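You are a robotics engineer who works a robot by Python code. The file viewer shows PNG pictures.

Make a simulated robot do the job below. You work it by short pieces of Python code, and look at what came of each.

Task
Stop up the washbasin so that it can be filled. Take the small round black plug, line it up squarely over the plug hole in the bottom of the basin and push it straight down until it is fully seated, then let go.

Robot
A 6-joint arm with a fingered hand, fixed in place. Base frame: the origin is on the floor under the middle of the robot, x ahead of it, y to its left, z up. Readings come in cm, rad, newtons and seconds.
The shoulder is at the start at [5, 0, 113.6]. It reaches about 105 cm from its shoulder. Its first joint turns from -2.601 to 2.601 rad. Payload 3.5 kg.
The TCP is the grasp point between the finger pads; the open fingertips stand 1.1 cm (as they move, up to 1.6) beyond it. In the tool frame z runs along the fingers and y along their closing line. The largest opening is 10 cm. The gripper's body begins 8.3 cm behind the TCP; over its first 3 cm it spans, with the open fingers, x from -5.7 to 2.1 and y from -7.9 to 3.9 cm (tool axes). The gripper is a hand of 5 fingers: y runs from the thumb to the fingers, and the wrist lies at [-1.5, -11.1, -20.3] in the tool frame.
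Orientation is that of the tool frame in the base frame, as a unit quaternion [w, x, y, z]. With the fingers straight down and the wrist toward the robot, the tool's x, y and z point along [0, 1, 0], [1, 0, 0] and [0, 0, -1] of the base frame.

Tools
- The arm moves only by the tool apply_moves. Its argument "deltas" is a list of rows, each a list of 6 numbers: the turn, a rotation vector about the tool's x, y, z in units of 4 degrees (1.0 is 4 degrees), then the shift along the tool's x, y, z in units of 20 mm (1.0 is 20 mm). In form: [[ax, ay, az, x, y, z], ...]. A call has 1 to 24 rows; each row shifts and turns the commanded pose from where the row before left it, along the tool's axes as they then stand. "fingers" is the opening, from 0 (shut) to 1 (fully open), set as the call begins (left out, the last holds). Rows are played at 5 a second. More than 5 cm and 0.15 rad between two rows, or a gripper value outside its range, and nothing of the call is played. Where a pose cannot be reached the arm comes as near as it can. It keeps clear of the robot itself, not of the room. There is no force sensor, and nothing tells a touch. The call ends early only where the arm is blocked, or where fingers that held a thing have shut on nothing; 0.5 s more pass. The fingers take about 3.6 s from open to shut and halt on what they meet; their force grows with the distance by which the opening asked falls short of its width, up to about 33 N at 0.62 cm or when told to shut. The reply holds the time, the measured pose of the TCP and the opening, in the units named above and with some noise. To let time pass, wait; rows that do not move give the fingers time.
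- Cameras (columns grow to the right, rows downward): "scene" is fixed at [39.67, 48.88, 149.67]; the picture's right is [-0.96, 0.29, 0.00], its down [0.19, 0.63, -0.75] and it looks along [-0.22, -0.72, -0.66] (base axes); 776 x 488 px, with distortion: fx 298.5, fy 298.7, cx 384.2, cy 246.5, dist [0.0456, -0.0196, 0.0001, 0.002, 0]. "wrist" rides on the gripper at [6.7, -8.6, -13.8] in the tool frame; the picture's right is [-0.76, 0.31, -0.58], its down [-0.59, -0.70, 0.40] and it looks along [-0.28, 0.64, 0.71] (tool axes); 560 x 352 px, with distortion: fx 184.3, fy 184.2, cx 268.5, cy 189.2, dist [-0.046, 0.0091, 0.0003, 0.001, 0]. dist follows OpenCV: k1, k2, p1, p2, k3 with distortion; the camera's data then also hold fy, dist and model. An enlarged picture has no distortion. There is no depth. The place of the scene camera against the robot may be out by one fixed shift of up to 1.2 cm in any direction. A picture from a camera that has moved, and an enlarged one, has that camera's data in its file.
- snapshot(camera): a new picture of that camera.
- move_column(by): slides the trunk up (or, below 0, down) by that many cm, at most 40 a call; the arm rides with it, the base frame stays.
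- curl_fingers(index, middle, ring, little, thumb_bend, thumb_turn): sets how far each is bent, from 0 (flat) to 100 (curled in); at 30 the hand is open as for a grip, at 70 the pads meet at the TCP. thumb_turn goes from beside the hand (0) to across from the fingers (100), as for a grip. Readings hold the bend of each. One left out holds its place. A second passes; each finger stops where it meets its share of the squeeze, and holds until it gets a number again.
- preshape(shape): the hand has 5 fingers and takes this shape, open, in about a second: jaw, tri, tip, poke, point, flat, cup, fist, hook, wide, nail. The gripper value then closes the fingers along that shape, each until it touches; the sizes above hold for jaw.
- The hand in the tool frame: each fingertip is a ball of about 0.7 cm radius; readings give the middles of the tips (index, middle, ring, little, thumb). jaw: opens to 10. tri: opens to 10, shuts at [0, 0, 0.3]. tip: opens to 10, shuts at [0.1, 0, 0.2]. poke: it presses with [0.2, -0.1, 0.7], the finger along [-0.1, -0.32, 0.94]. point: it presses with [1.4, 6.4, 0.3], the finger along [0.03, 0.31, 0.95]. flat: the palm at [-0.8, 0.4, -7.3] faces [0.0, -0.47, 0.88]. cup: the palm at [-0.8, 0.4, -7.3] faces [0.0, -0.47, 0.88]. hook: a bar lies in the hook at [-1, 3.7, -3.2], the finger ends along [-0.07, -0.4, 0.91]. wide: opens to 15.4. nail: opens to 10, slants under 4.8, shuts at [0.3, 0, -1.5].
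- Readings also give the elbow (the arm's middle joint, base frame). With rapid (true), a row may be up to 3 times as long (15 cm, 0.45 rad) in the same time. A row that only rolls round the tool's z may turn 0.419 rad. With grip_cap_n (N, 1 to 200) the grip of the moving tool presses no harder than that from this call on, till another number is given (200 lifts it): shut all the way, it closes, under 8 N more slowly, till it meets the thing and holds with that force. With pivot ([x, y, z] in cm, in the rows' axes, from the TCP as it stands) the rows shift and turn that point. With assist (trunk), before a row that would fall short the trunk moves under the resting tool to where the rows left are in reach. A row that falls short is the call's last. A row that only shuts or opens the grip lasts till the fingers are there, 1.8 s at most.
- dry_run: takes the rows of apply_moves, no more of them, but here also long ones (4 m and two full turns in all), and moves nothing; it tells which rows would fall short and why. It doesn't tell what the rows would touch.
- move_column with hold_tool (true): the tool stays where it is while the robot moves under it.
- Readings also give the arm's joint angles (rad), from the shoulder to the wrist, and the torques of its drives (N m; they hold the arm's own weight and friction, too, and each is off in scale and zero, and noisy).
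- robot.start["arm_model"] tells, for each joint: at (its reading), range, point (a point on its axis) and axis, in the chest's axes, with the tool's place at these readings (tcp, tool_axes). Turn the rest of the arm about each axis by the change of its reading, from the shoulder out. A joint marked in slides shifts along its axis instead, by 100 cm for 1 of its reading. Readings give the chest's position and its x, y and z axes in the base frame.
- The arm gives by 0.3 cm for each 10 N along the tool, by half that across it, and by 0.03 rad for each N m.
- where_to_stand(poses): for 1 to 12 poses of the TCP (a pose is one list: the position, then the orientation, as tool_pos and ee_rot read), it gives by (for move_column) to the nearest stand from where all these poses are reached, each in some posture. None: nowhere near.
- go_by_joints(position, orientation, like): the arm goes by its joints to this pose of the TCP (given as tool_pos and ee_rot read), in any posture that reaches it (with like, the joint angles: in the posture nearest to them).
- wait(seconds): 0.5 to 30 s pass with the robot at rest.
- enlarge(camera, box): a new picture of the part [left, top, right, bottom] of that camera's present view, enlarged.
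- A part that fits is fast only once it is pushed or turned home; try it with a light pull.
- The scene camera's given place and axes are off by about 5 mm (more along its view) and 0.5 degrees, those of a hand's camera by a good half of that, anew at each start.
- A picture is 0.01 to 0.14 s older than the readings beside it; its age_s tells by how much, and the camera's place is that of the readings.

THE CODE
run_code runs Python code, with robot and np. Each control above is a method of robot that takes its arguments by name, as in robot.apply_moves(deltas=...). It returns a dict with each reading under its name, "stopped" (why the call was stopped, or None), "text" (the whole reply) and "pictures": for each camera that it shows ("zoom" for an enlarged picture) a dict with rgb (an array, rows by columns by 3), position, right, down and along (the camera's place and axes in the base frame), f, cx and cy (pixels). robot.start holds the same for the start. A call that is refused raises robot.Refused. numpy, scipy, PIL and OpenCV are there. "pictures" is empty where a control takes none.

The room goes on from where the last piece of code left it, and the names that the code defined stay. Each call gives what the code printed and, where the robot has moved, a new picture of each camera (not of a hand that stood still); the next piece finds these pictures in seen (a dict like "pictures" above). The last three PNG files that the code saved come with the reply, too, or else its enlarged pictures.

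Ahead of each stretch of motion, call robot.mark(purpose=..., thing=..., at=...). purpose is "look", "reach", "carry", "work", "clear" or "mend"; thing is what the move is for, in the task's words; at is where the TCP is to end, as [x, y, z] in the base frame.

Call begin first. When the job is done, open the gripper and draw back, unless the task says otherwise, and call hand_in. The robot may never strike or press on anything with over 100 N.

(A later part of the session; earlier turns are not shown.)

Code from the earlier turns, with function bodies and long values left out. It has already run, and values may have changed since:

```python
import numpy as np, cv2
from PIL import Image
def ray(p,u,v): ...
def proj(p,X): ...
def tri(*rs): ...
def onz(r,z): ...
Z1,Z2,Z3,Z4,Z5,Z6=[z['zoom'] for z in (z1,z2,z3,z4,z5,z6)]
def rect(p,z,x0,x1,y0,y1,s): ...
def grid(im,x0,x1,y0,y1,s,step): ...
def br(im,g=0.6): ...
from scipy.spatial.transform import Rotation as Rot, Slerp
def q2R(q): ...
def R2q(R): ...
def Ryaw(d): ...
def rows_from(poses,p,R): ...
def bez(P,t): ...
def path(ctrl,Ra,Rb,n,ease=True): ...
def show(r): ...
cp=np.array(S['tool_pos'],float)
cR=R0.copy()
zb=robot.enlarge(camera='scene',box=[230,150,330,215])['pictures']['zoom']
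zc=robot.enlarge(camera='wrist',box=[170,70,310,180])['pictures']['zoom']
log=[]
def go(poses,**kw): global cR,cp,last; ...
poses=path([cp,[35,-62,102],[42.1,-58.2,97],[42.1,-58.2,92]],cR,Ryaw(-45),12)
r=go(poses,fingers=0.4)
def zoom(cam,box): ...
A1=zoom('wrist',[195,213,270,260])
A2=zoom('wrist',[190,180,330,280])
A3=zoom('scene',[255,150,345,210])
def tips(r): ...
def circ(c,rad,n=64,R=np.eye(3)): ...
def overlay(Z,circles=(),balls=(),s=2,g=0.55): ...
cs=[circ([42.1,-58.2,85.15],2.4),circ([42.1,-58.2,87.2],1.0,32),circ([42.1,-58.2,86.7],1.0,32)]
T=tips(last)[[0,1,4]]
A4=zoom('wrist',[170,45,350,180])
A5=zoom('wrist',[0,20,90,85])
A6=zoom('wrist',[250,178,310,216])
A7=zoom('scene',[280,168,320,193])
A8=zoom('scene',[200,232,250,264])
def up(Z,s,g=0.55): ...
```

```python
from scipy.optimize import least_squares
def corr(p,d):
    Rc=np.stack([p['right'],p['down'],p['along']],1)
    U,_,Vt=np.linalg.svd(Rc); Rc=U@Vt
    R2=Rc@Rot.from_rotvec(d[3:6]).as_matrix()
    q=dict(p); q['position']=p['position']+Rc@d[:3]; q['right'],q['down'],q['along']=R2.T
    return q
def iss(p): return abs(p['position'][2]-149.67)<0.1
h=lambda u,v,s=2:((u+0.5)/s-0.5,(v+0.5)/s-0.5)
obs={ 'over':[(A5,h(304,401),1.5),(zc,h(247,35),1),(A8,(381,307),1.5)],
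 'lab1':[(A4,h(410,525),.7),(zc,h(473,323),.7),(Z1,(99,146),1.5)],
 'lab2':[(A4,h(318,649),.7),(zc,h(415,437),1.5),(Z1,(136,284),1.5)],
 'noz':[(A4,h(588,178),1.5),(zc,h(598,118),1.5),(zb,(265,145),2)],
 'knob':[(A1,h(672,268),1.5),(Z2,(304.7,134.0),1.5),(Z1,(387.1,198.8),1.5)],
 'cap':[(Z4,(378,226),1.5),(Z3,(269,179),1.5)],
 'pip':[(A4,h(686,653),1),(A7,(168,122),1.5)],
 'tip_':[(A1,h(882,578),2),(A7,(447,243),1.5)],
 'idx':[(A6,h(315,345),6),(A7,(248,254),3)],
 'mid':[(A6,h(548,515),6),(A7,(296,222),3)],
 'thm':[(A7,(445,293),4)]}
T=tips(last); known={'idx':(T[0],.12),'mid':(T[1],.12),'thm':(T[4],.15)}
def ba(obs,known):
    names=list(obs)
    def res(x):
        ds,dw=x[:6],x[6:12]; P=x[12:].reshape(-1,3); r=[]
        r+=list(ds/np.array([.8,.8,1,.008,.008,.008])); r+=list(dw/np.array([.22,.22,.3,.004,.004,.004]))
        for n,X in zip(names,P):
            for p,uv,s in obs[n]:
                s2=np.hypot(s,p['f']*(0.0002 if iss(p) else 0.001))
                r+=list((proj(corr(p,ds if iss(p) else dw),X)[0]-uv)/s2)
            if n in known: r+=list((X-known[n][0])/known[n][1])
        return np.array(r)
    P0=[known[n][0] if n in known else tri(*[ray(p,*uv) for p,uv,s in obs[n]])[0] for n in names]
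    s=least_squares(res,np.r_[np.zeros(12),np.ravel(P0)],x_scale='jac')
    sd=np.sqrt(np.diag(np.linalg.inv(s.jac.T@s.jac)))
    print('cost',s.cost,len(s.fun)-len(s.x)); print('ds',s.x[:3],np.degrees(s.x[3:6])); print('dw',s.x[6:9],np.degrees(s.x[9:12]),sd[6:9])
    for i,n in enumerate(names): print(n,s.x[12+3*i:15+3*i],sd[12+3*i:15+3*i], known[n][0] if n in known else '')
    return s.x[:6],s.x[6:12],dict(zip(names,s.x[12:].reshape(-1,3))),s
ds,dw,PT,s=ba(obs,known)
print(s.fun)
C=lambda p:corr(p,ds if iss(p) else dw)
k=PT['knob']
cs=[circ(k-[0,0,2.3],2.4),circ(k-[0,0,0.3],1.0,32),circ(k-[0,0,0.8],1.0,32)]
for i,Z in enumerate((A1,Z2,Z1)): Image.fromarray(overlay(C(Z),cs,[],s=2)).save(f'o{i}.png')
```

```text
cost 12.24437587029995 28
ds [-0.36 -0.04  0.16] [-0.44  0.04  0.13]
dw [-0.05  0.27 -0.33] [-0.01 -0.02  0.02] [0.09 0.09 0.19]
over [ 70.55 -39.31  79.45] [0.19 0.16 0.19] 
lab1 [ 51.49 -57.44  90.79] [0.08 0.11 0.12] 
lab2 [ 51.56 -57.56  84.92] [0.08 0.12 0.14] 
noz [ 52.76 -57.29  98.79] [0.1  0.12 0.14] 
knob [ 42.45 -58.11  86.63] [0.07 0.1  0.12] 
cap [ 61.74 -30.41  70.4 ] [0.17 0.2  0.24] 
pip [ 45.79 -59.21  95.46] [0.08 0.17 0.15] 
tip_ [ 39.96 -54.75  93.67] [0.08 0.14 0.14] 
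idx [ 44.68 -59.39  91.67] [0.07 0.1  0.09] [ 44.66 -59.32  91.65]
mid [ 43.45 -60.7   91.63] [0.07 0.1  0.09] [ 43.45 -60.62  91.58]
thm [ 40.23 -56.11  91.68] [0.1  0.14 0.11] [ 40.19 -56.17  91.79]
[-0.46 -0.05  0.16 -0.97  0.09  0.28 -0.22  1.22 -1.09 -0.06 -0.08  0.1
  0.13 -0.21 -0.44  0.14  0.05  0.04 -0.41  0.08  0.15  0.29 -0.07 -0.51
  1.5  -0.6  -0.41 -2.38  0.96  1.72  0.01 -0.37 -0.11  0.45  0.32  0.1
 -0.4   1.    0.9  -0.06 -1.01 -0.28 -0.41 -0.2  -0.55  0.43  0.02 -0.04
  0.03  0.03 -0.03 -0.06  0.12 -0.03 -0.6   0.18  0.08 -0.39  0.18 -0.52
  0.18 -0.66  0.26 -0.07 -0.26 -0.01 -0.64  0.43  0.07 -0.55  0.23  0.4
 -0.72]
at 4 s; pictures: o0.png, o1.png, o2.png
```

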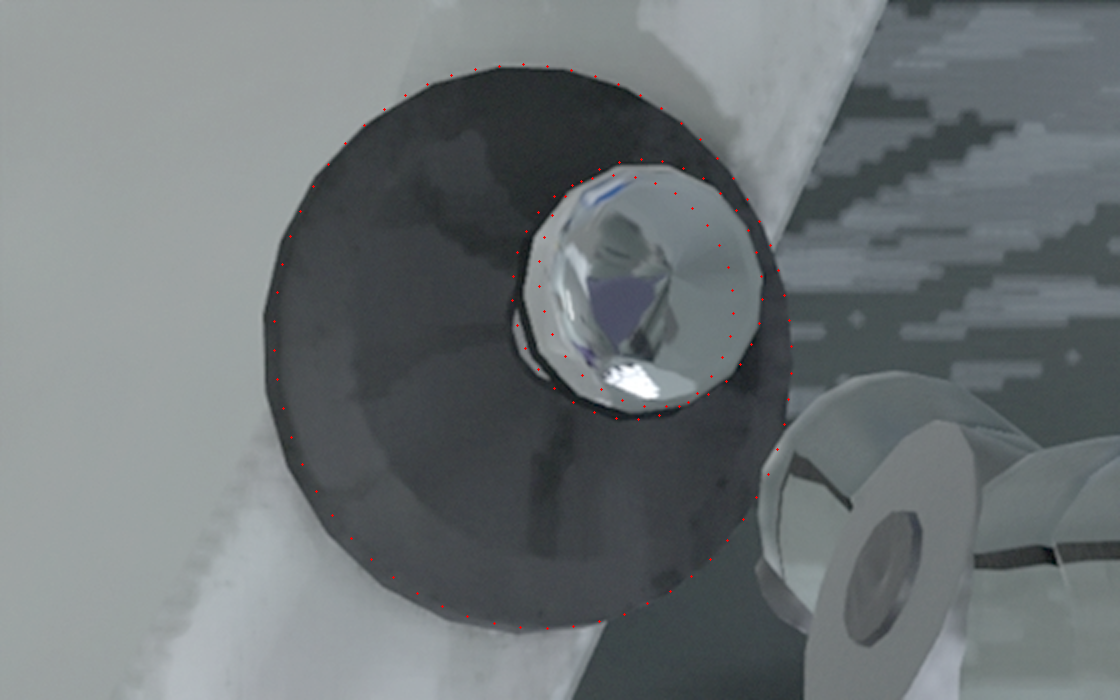

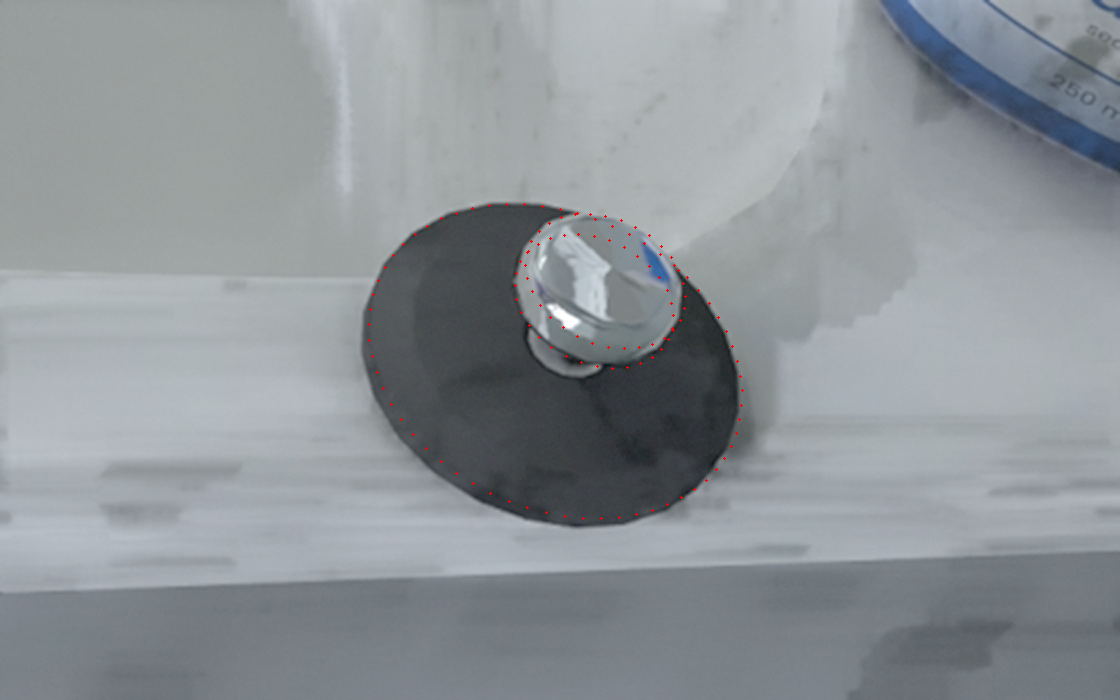

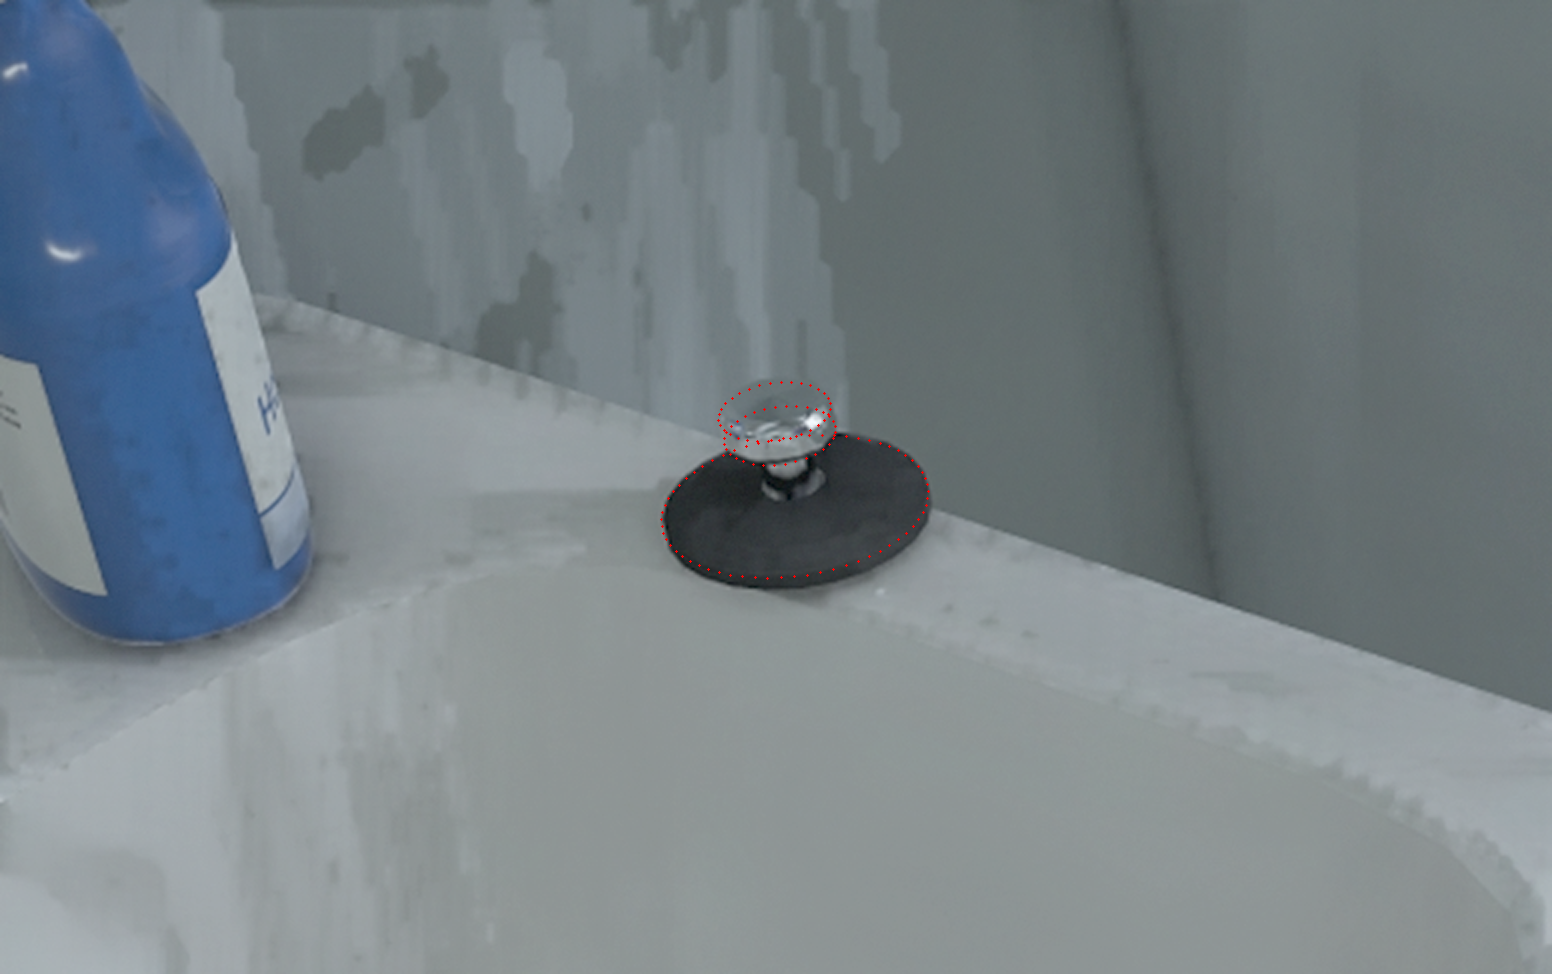

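```python
tgt=np.array([42.34,-58.13,85.95])
robot.mark(purpose='reach',thing='small round black plug',at=tgt.tolist())
r=go(path([cp,tgt+[0,0,3],tgt],cR,cR,7),fingers=0.3)
B1=zoom('wrist',[210,195,320,275])
B2=zoom('scene',[280,183,320,208])
T=tips(last); print(T)
for i,Z in enumerate((B1,B2)): Image.fromarray(overlay(C(Z),cs,T[[0,1,4]],s=2 if i==0 else 1.5)).save(f'o{i}.png')
```

```text
stopped None
t 6.1
tool_pos [42.22, -57.93, 86.03]
ee_rot [-0.002, 0.924, 0.384, 0.001]
opening 3.08
bend [59.0, 58.0, 94.0, 95.0, 58.0, 100.0]
fingertips [[0.82, 2.23, 0.47], [-0.95, 2.19, 0.42], [-2.29, -1.75, -4.1], [-3.31, -1.5, -4.83], [0.05, -2.22, 0.3]]
joint angles [1.065, 1.449, 0.0, 0.11, 0.227, -0.836, -0.377]
joint torques [0.44, 18.35, 0.85, -3.98, 0.19, 0.89, 0.05]
chest position [-0.05, -0.06, 113.55]
cmd [ 42.34 -58.13  85.95] [0.0, 0.9239, 0.3827, 0.0]
[[ 44.38 -58.92  85.56]
 [ 43.1  -60.15  85.6 ]
 [ 39.36 -58.34  90.13]
 [ 38.82 -59.24  90.85]
 [ 40.68 -56.33  85.74]]
at 6 s; pictures: scene, wrist, o0.png, o1.png
```

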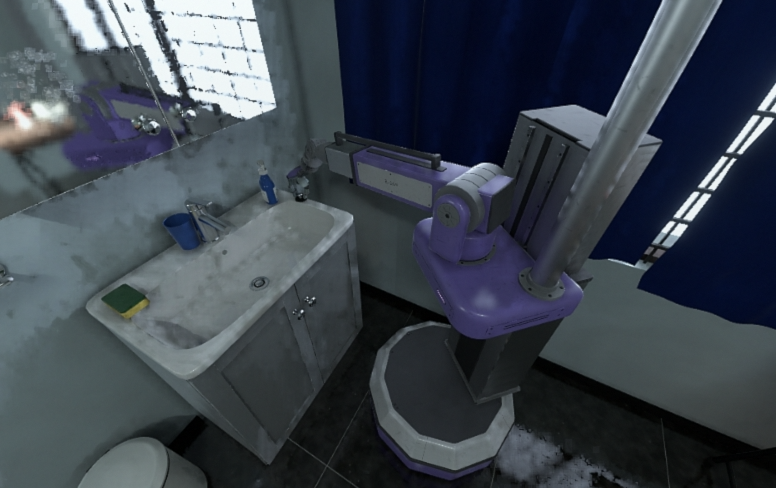

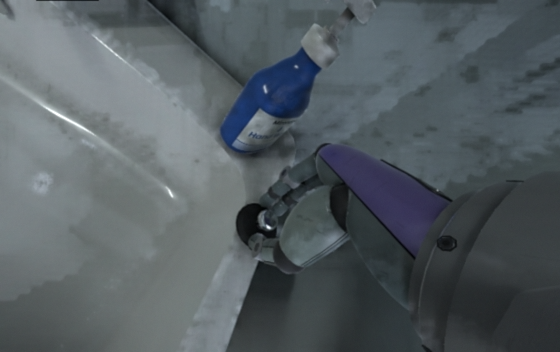

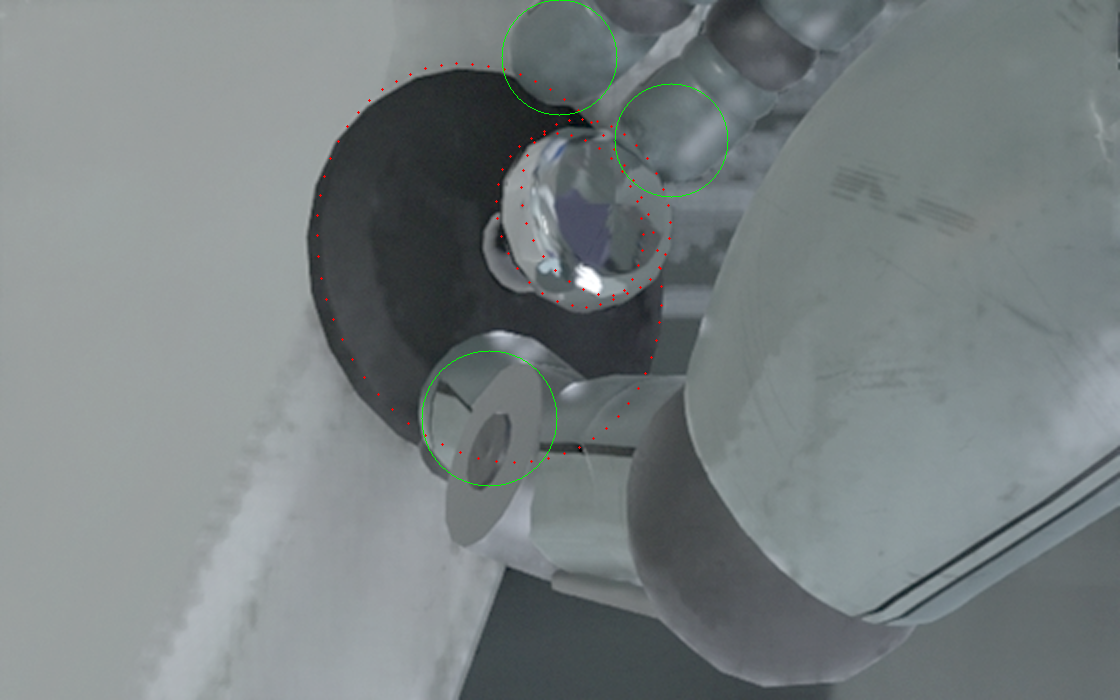

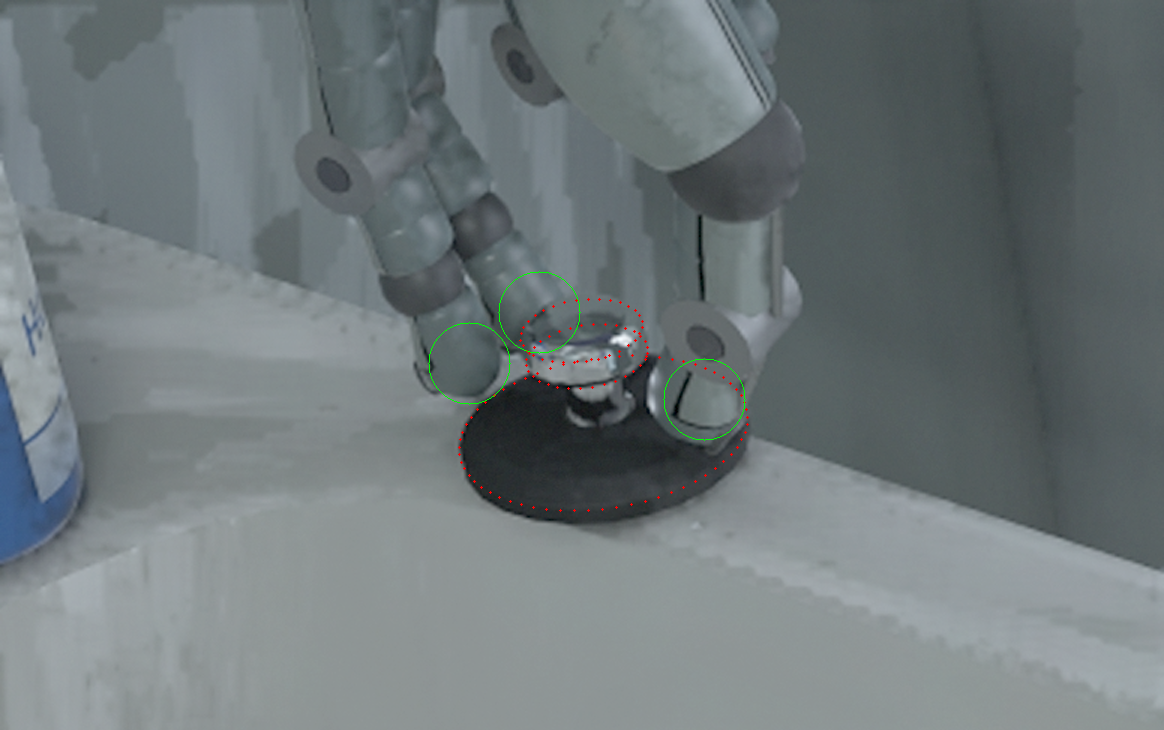

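```python
r=go([(cp,cR)],fingers=0.0,grip_cap_n=12)
C1=zoom('wrist',[210,190,320,270])
C2=zoom('scene',[280,183,320,208])
T=tips(last); print(T)
for i,Z in enumerate((C1,C2)): Image.fromarray(overlay(C(Z),cs,T[[0,1,4]],s=2 if i==0 else 1.5)).save(f'o{i}.png')
```

```text
stopped None
t 8.0
tool_pos [42.38, -57.96, 85.95]
ee_rot [-0.002, 0.924, 0.384, 0.001]
opening 1.6
bend [66.0, 66.0, 97.0, 100.0, 63.0, 100.0]
fingertips [[0.92, 1.27, 0.31], [-0.89, 1.24, 0.27], [-2.24, -1.77, -4.62], [-3.18, -1.77, -5.52], [-0.03, -1.49, 0.2]]
joint angles [1.065, 1.449, 0.0, 0.11, 0.225, -0.834, -0.377]
joint torques [-0.03, 19.05, 0.64, -3.61, 0.19, 0.82, 0.08]
chest position [-0.05, -0.06, 113.55]
cmd [ 42.34 -58.13  85.95] [0.0, 0.9239, 0.3827, 0.0]
[[ 43.93 -58.2   85.64]
 [ 42.63 -59.46  85.67]
 [ 39.54 -58.32  90.57]
 [ 38.88 -58.99  91.46]
 [ 41.3  -56.93  85.75]]
at 8 s; pictures: scene, wrist, o0.png, o1.png
```

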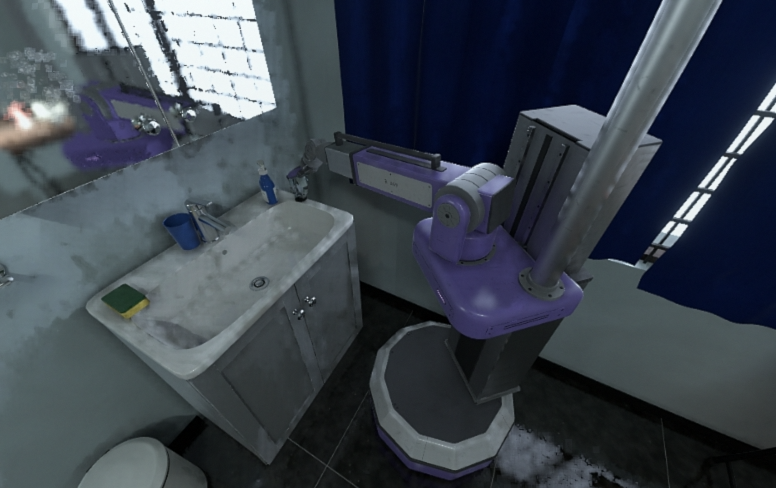

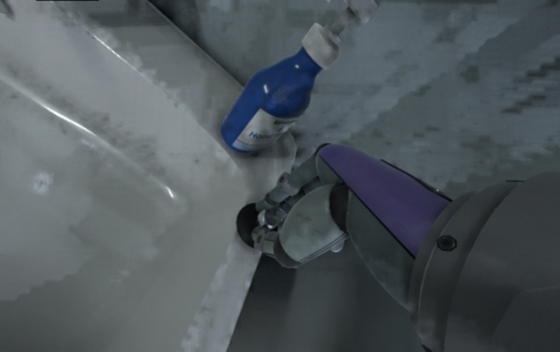

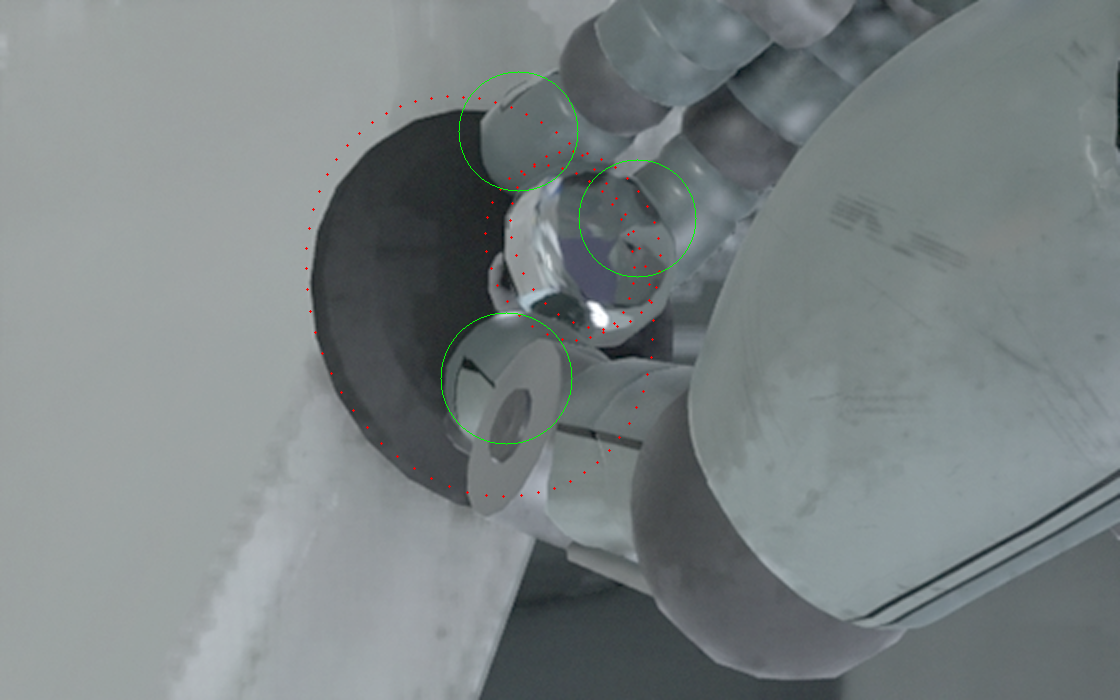

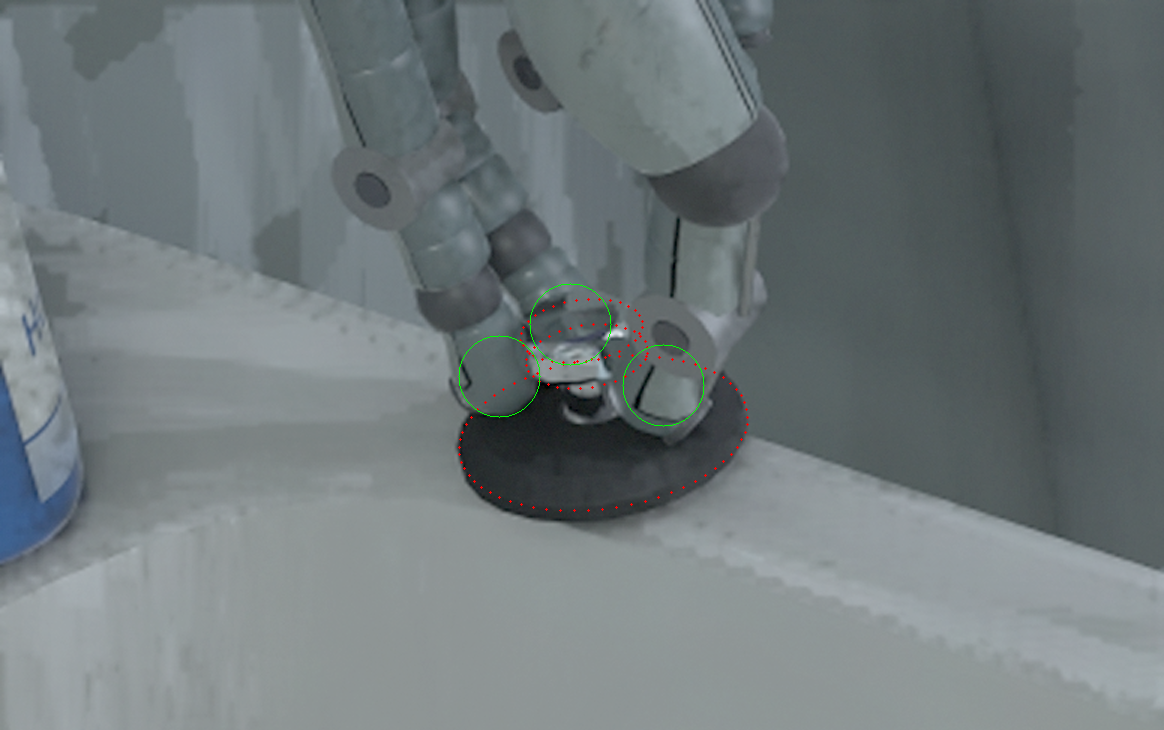

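```python
H=np.array([61.7,-30.4,70.2]); U=np.array([.71,.70,0]); N=np.array([.70,-.71,0])
def un(u,n,z): return np.array([H[0],H[1],0])+u*U+n*N+[0,0,z]
sp=tri(ray(C(Z5),378,168),ray(C(Z6),331,52)); print('spout',sp)
ctrl=[cp,cp+[0,0,7],un(-28,-4,93),un(-4,-7,86),un(0,-2,79),un(0,0,76)]
poses=path(ctrl,cR,Ryaw(-15),22)
hand=np.array([[x,y,z] for x in (-5.7,-2,2.4) for y,z in ((4.2,-4),(4.2,-8),(2,-11.5),(-2,-14),(-5,-18))]+[[0,2.4,1.8],[2.4,0,1.8],[6.7,-8.6,-13.8]])
for p,R in poses:
    Wp=p+hand@R.T
    print(p,'spout %.1f'%np.linalg.norm(Wp-(sp[0]+[0,0,1]),axis=1).min(),'bottle axis %.1f'%np.linalg.norm(Wp[:,:2]-[53.5,-60.5],axis=1).min())
print(robot.dry_run(deltas=rows_from(poses,cp,cR))['text'])
```

```text
spout (array([ 66.  , -34.99,  90.56]), [0.18, 0.18])
[ 42.32 -58.06  86.8 ] spout 29.4 bottle axis 6.6
[ 42.27 -57.78  87.72] spout 29.8 bottle axis 6.7
[ 42.21 -57.2   88.62] spout 30.1 bottle axis 6.9
[ 42.19 -56.26  89.41] spout 29.3 bottle axis 7.4
[ 42.28 -54.89  90.02] spout 28.2 bottle axis 8.0
[ 42.56 -53.09  90.39] spout 26.6 bottle axis 9.1
[ 43.1  -50.88  90.48] spout 24.6 bottle axis 9.9
[ 43.96 -48.34  90.27] spout 22.2 bottle axis 10.7
[ 45.13 -45.58  89.74] spout 19.5 bottle axis 11.2
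[ 46.61 -42.73  88.93] spout 16.6 bottle axis 12.4
[ 48.34 -39.94  87.87] spout 13.7 bottle axis 14.2
[ 50.24 -37.34  86.61] spout 11.2 bottle axis 16.3
[ 52.2  -35.07  85.23] spout 9.1 bottle axis 18.5
[ 54.12 -33.19  83.78] spout 7.4 bottle axis 20.5
[ 55.91 -31.77  82.35] spout 6.6 bottle axis 22.2
[ 57.48 -30.79  80.98] spout 6.0 bottle axis 23.6
[ 58.79 -30.21  79.73] spout 5.7 bottle axis 24.6
[ 59.82 -29.96  78.64] spout 5.7 bottle axis 25.2
[ 60.59 -29.93  77.72] spout 5.4 bottle axis 25.6
[ 61.13 -30.05  76.98] spout 5.3 bottle axis 25.7
[ 61.49 -30.22  76.41] spout 5.3 bottle axis 25.6
[ 61.7 -30.4  76. ] spout 5.4 bottle axis 25.6
every row is in reach
fingertips at the last pose, as now bent (base frame): [[63.2, -29.8, 75.7], [62.7, -31.5, 75.7], [59.4, -32.1, 80.6], [59.3, -33.0, 81.5], [60.3, -29.9, 75.8]]
at 8 s; pictures: scene, wrist
```

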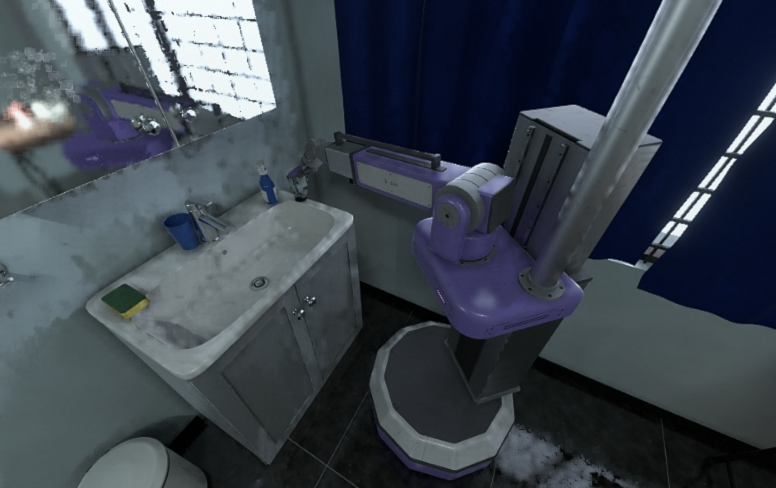

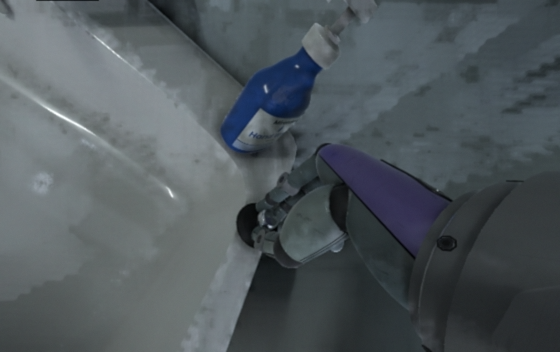

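```python
ctrl=[cp,cp+[0,0,7],un(-28,-4,93),un(-4,-7,86),un(0,-2,79.5),un(0,0,76.5)]
robot.mark(purpose='carry',thing='small round black plug',at=ctrl[-1].tolist())
r=go(path(ctrl,cR,Ryaw(-15),22))
W=r['pictures'].get('wrist') or robot.snapshot(camera='wrist')['pictures']['wrist']
u=proj(C(W),H)[0]; print(u)
D1=zoom('wrist',[210,190,320,270])
D2=zoom('scene',[225,255,290,296])
D3=zoom('wrist',[u[0]-45,u[1]-30,u[0]+45,u[1]+30])
rD=r
hc=[circ(H,3.3),circ(H,1.9)]
for i,Z in enumerate((D1,D2,D3)): Image.fromarray(overlay(C(Z),hc,[],s=2 if i!=1 else 1.5)).save(f'o{i}.png')
```

```text
stopped None
t 12.9
tool_pos [61.9, -30.24, 76.45]
ee_rot [-0.001, 0.794, 0.608, 0.0]
opening 1.06
bend [66.0, 67.0, 100.0, 100.0, 65.0, 100.0]
fingertips [[0.82, 1.16, 0.24], [-0.85, 1.09, 0.38], [-2.21, -1.92, -5.57], [-3.23, -1.68, -6.35], [-0.16, -1.54, 0.33]]
joint angles [0.564, 1.271, 0.0, 0.086, 0.29, -0.668, -0.473]
joint torques [0.32, 17.55, 0.88, -8.4, 0.28, 0.79, 0.04]
chest position [-0.0, -0.03, 113.53]
cmd [ 61.7 -30.4  76.5] [0.0, 0.7934, 0.6088, 0.0]
[237.32 236.63]
at 13 s; pictures: scene, wrist, o0.png, o1.png, o2.png
```

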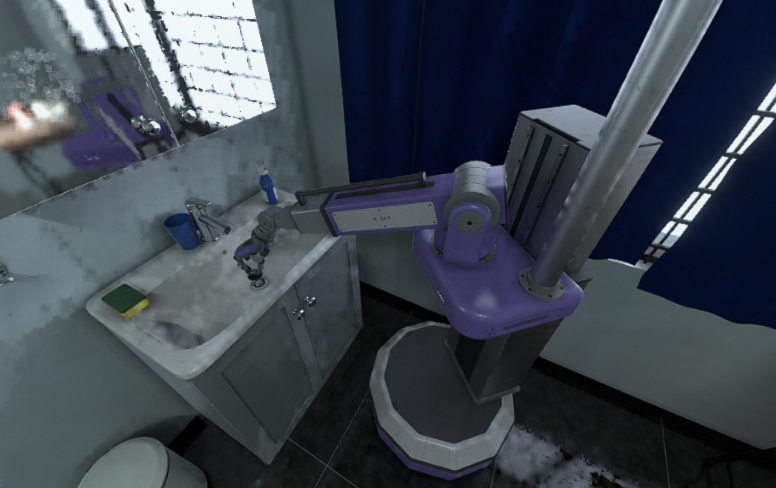

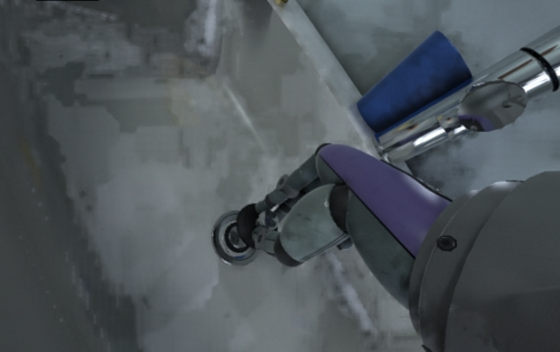

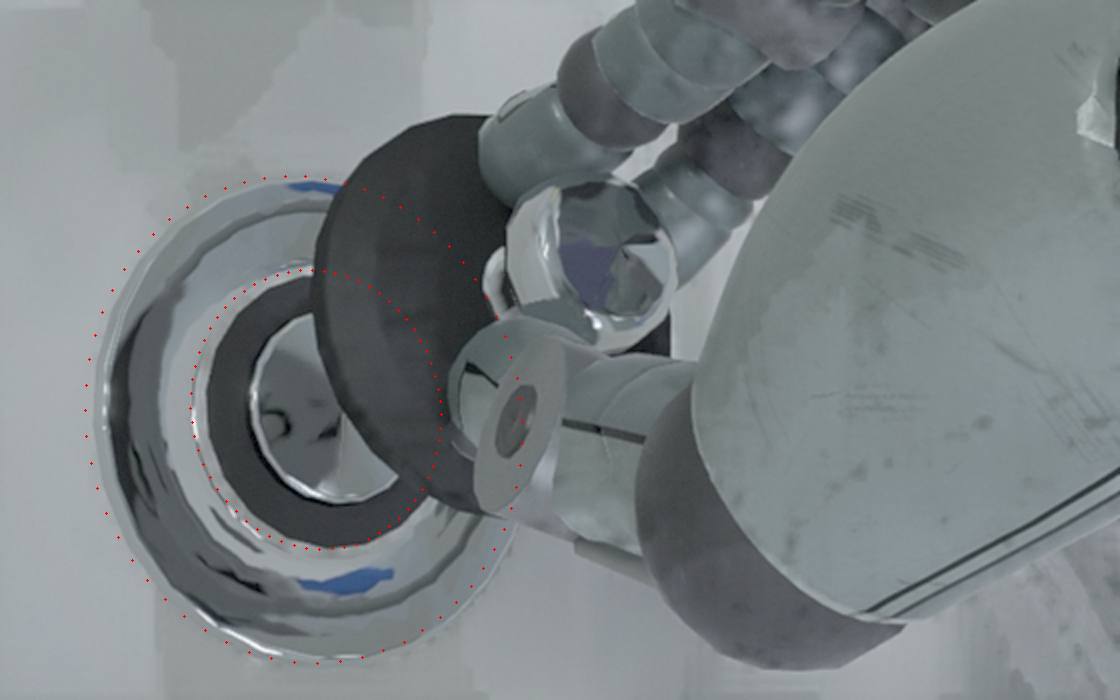

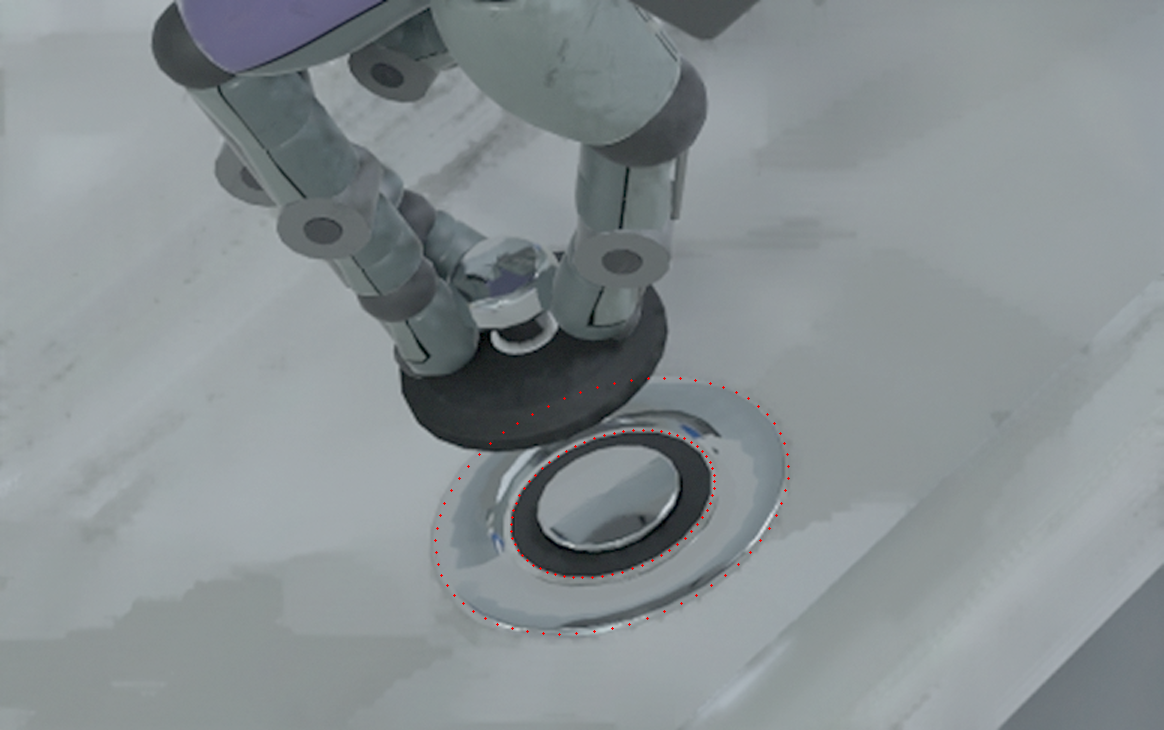

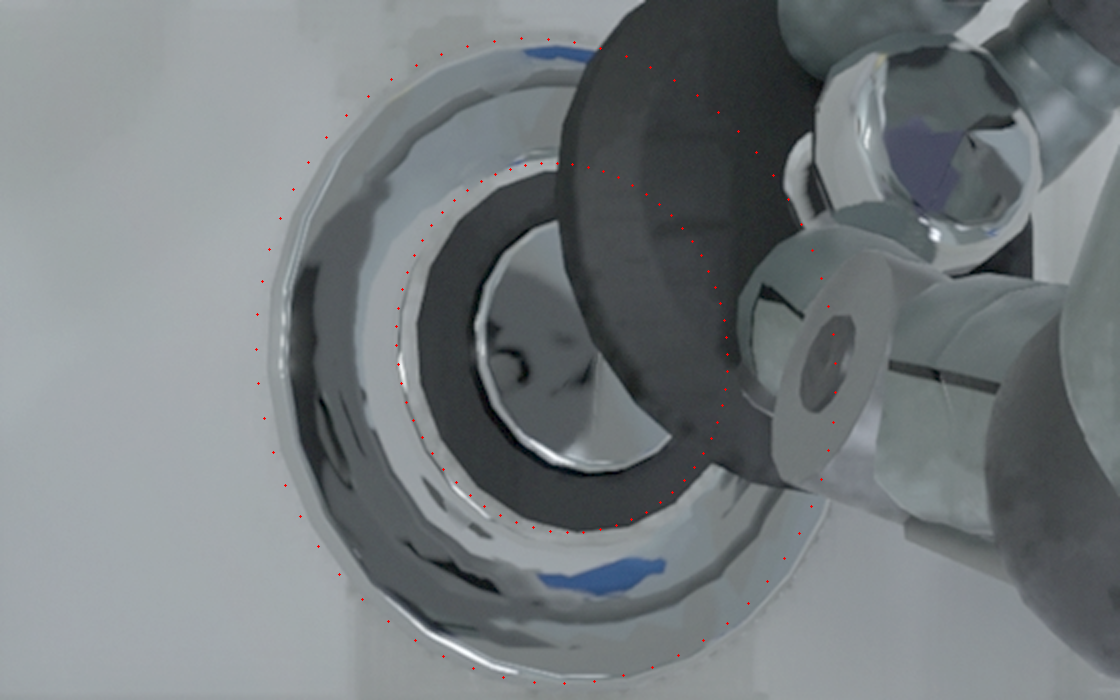

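```python
from scipy.ndimage import map_coordinates, gaussian_filter
from scipy.spatial import ConvexHull
def axR(a,b): return Rot.from_rotvec([a,b,0]).as_matrix()
def hullpts(Z,c,R,prof):
    P=proj(Z,np.vstack([circ(c+R[:,2]*z,r,96,R) for r,z in prof])); return P,ConvexHull(P)
def sdist(Z,c,R,prof,pts):
    P,hh=hullpts(Z,c,R,prof); return (pts@hh.equations[:,:2].T+hh.equations[:,2]).max(1)
def edges(Z,c,R,prof,w=8,dark=45,n=120,mind=18):
    g=gaussian_filter(br(Z['rgb'],0.55).astype(float).mean(2),0.7)
    P,hh=hullpts(Z,c,R,prof); cen=P.mean(0); out=[]
    for a in np.linspace(0,2*np.pi,n,endpoint=False):
        d=np.array([np.cos(a),np.sin(a)]); den=hh.equations[:,:2]@d
        t=(-(hh.equations[:,:2]@cen+hh.equations[:,2])/den)[den>1e-9].min()
        ts=t+np.arange(-w-3,w+3,0.1); Q=cen+ts[:,None]*d
        if Q.min()<1 or Q[:,0].max()>g.shape[1]-2 or Q[:,1].max()>g.shape[0]-2: continue
        v=map_coordinates(g,[Q[:,1],Q[:,0]],order=3); gr=np.gradient((v/255)**(1/.55))
        i=30+np.argmax(gr[30:-30])
        if v[i-25]<dark and v[i+25]-v[i-25]>mind: out.append(Q[i])
    return np.array(out)
def draw(Z,sets,pts=(),s=2):
    im=up(Z,s)
    for c,R,prof in sets:
        P,hh=hullpts(Z,c,R,prof); cv2.polylines(im,[np.round(((P[hh.vertices]+.5)*s-.5)*16).astype(np.int32)],True,(255,0,0),1,cv2.LINE_AA,4)
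    for u in pts: cv2.circle(im,tuple(int(round(a)) for a in (np.array(u)+.5)*s-.5),2,(0,255,0),-1)
    return im
# shape from the pictures before the grasp
k=PT['knob']; prof0=[(2.4,-2.3),(2.4,-2.5)]
views=[C(A1),C(Z2),C(Z1)]; kt=[h(672,268),(304.7,134.0),(387.1,198.8)]
E=[edges(Z,k,np.eye(3),prof0,w=4,dark=80,mind=45) for Z in views]
def res(x):
    prof=[(x[0],x[1]),(x[0],x[2])]; r=[]
    for i,(Z,e,t) in enumerate(zip(views,E,kt)):
        c=k+Z['right']*x[3+2*i]+Z['down']*x[4+2*i]
        r+=list(sdist(Z,c,np.eye(3),prof,e)); r+=list((proj(Z,c)[0]-t)*(3 if i==0 else 1))
    return np.array(r)
s=least_squares(res,[2.4,-2.3,-2.5]+[0]*6,loss='cauchy',f_scale=1.0); print(np.round(s.x,3).tolist(),np.median(abs(s.fun)))
prof=[(s.x[0],s.x[1]),(s.x[0],s.x[2])]
kprof=[(0.97,-0.28),(0.97,-0.62),(0.75,-0.07)]
Image.fromarray(draw(views[0],[(k+views[0]['right']*s.x[3]+views[0]['down']*s.x[4],np.eye(3),p) for p in (prof,kprof,[(0.56,-1.72)])],E[0])).save('o0.png')
D4=zoom('wrist',[228,198,300,256]); D5=zoom('scene',[238,263,278,293])
Image.fromarray(up(D4,2.5)).save('o1.png'); Image.fromarray(up(D5,2)).save('o2.png')
for Z in (D1,D3,D4): print(Z['position'],np.round(Z['along'],4).tolist())
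```

```text
[2.387, -2.284, -2.635, 0.012, 0.005, -0.032, -0.022, 0.007, -0.053] 0.20492060685074875
[ 55.23 -21.65  90.16] [0.5458, -0.4408, -0.7127]
[ 55.23 -21.65  90.16] [0.5458, -0.4408, -0.7127]
[ 55.23 -21.65  90.16] [0.5458, -0.4408, -0.7127]
at 13 s; pictures: o0.png, o1.png, o2.png
```

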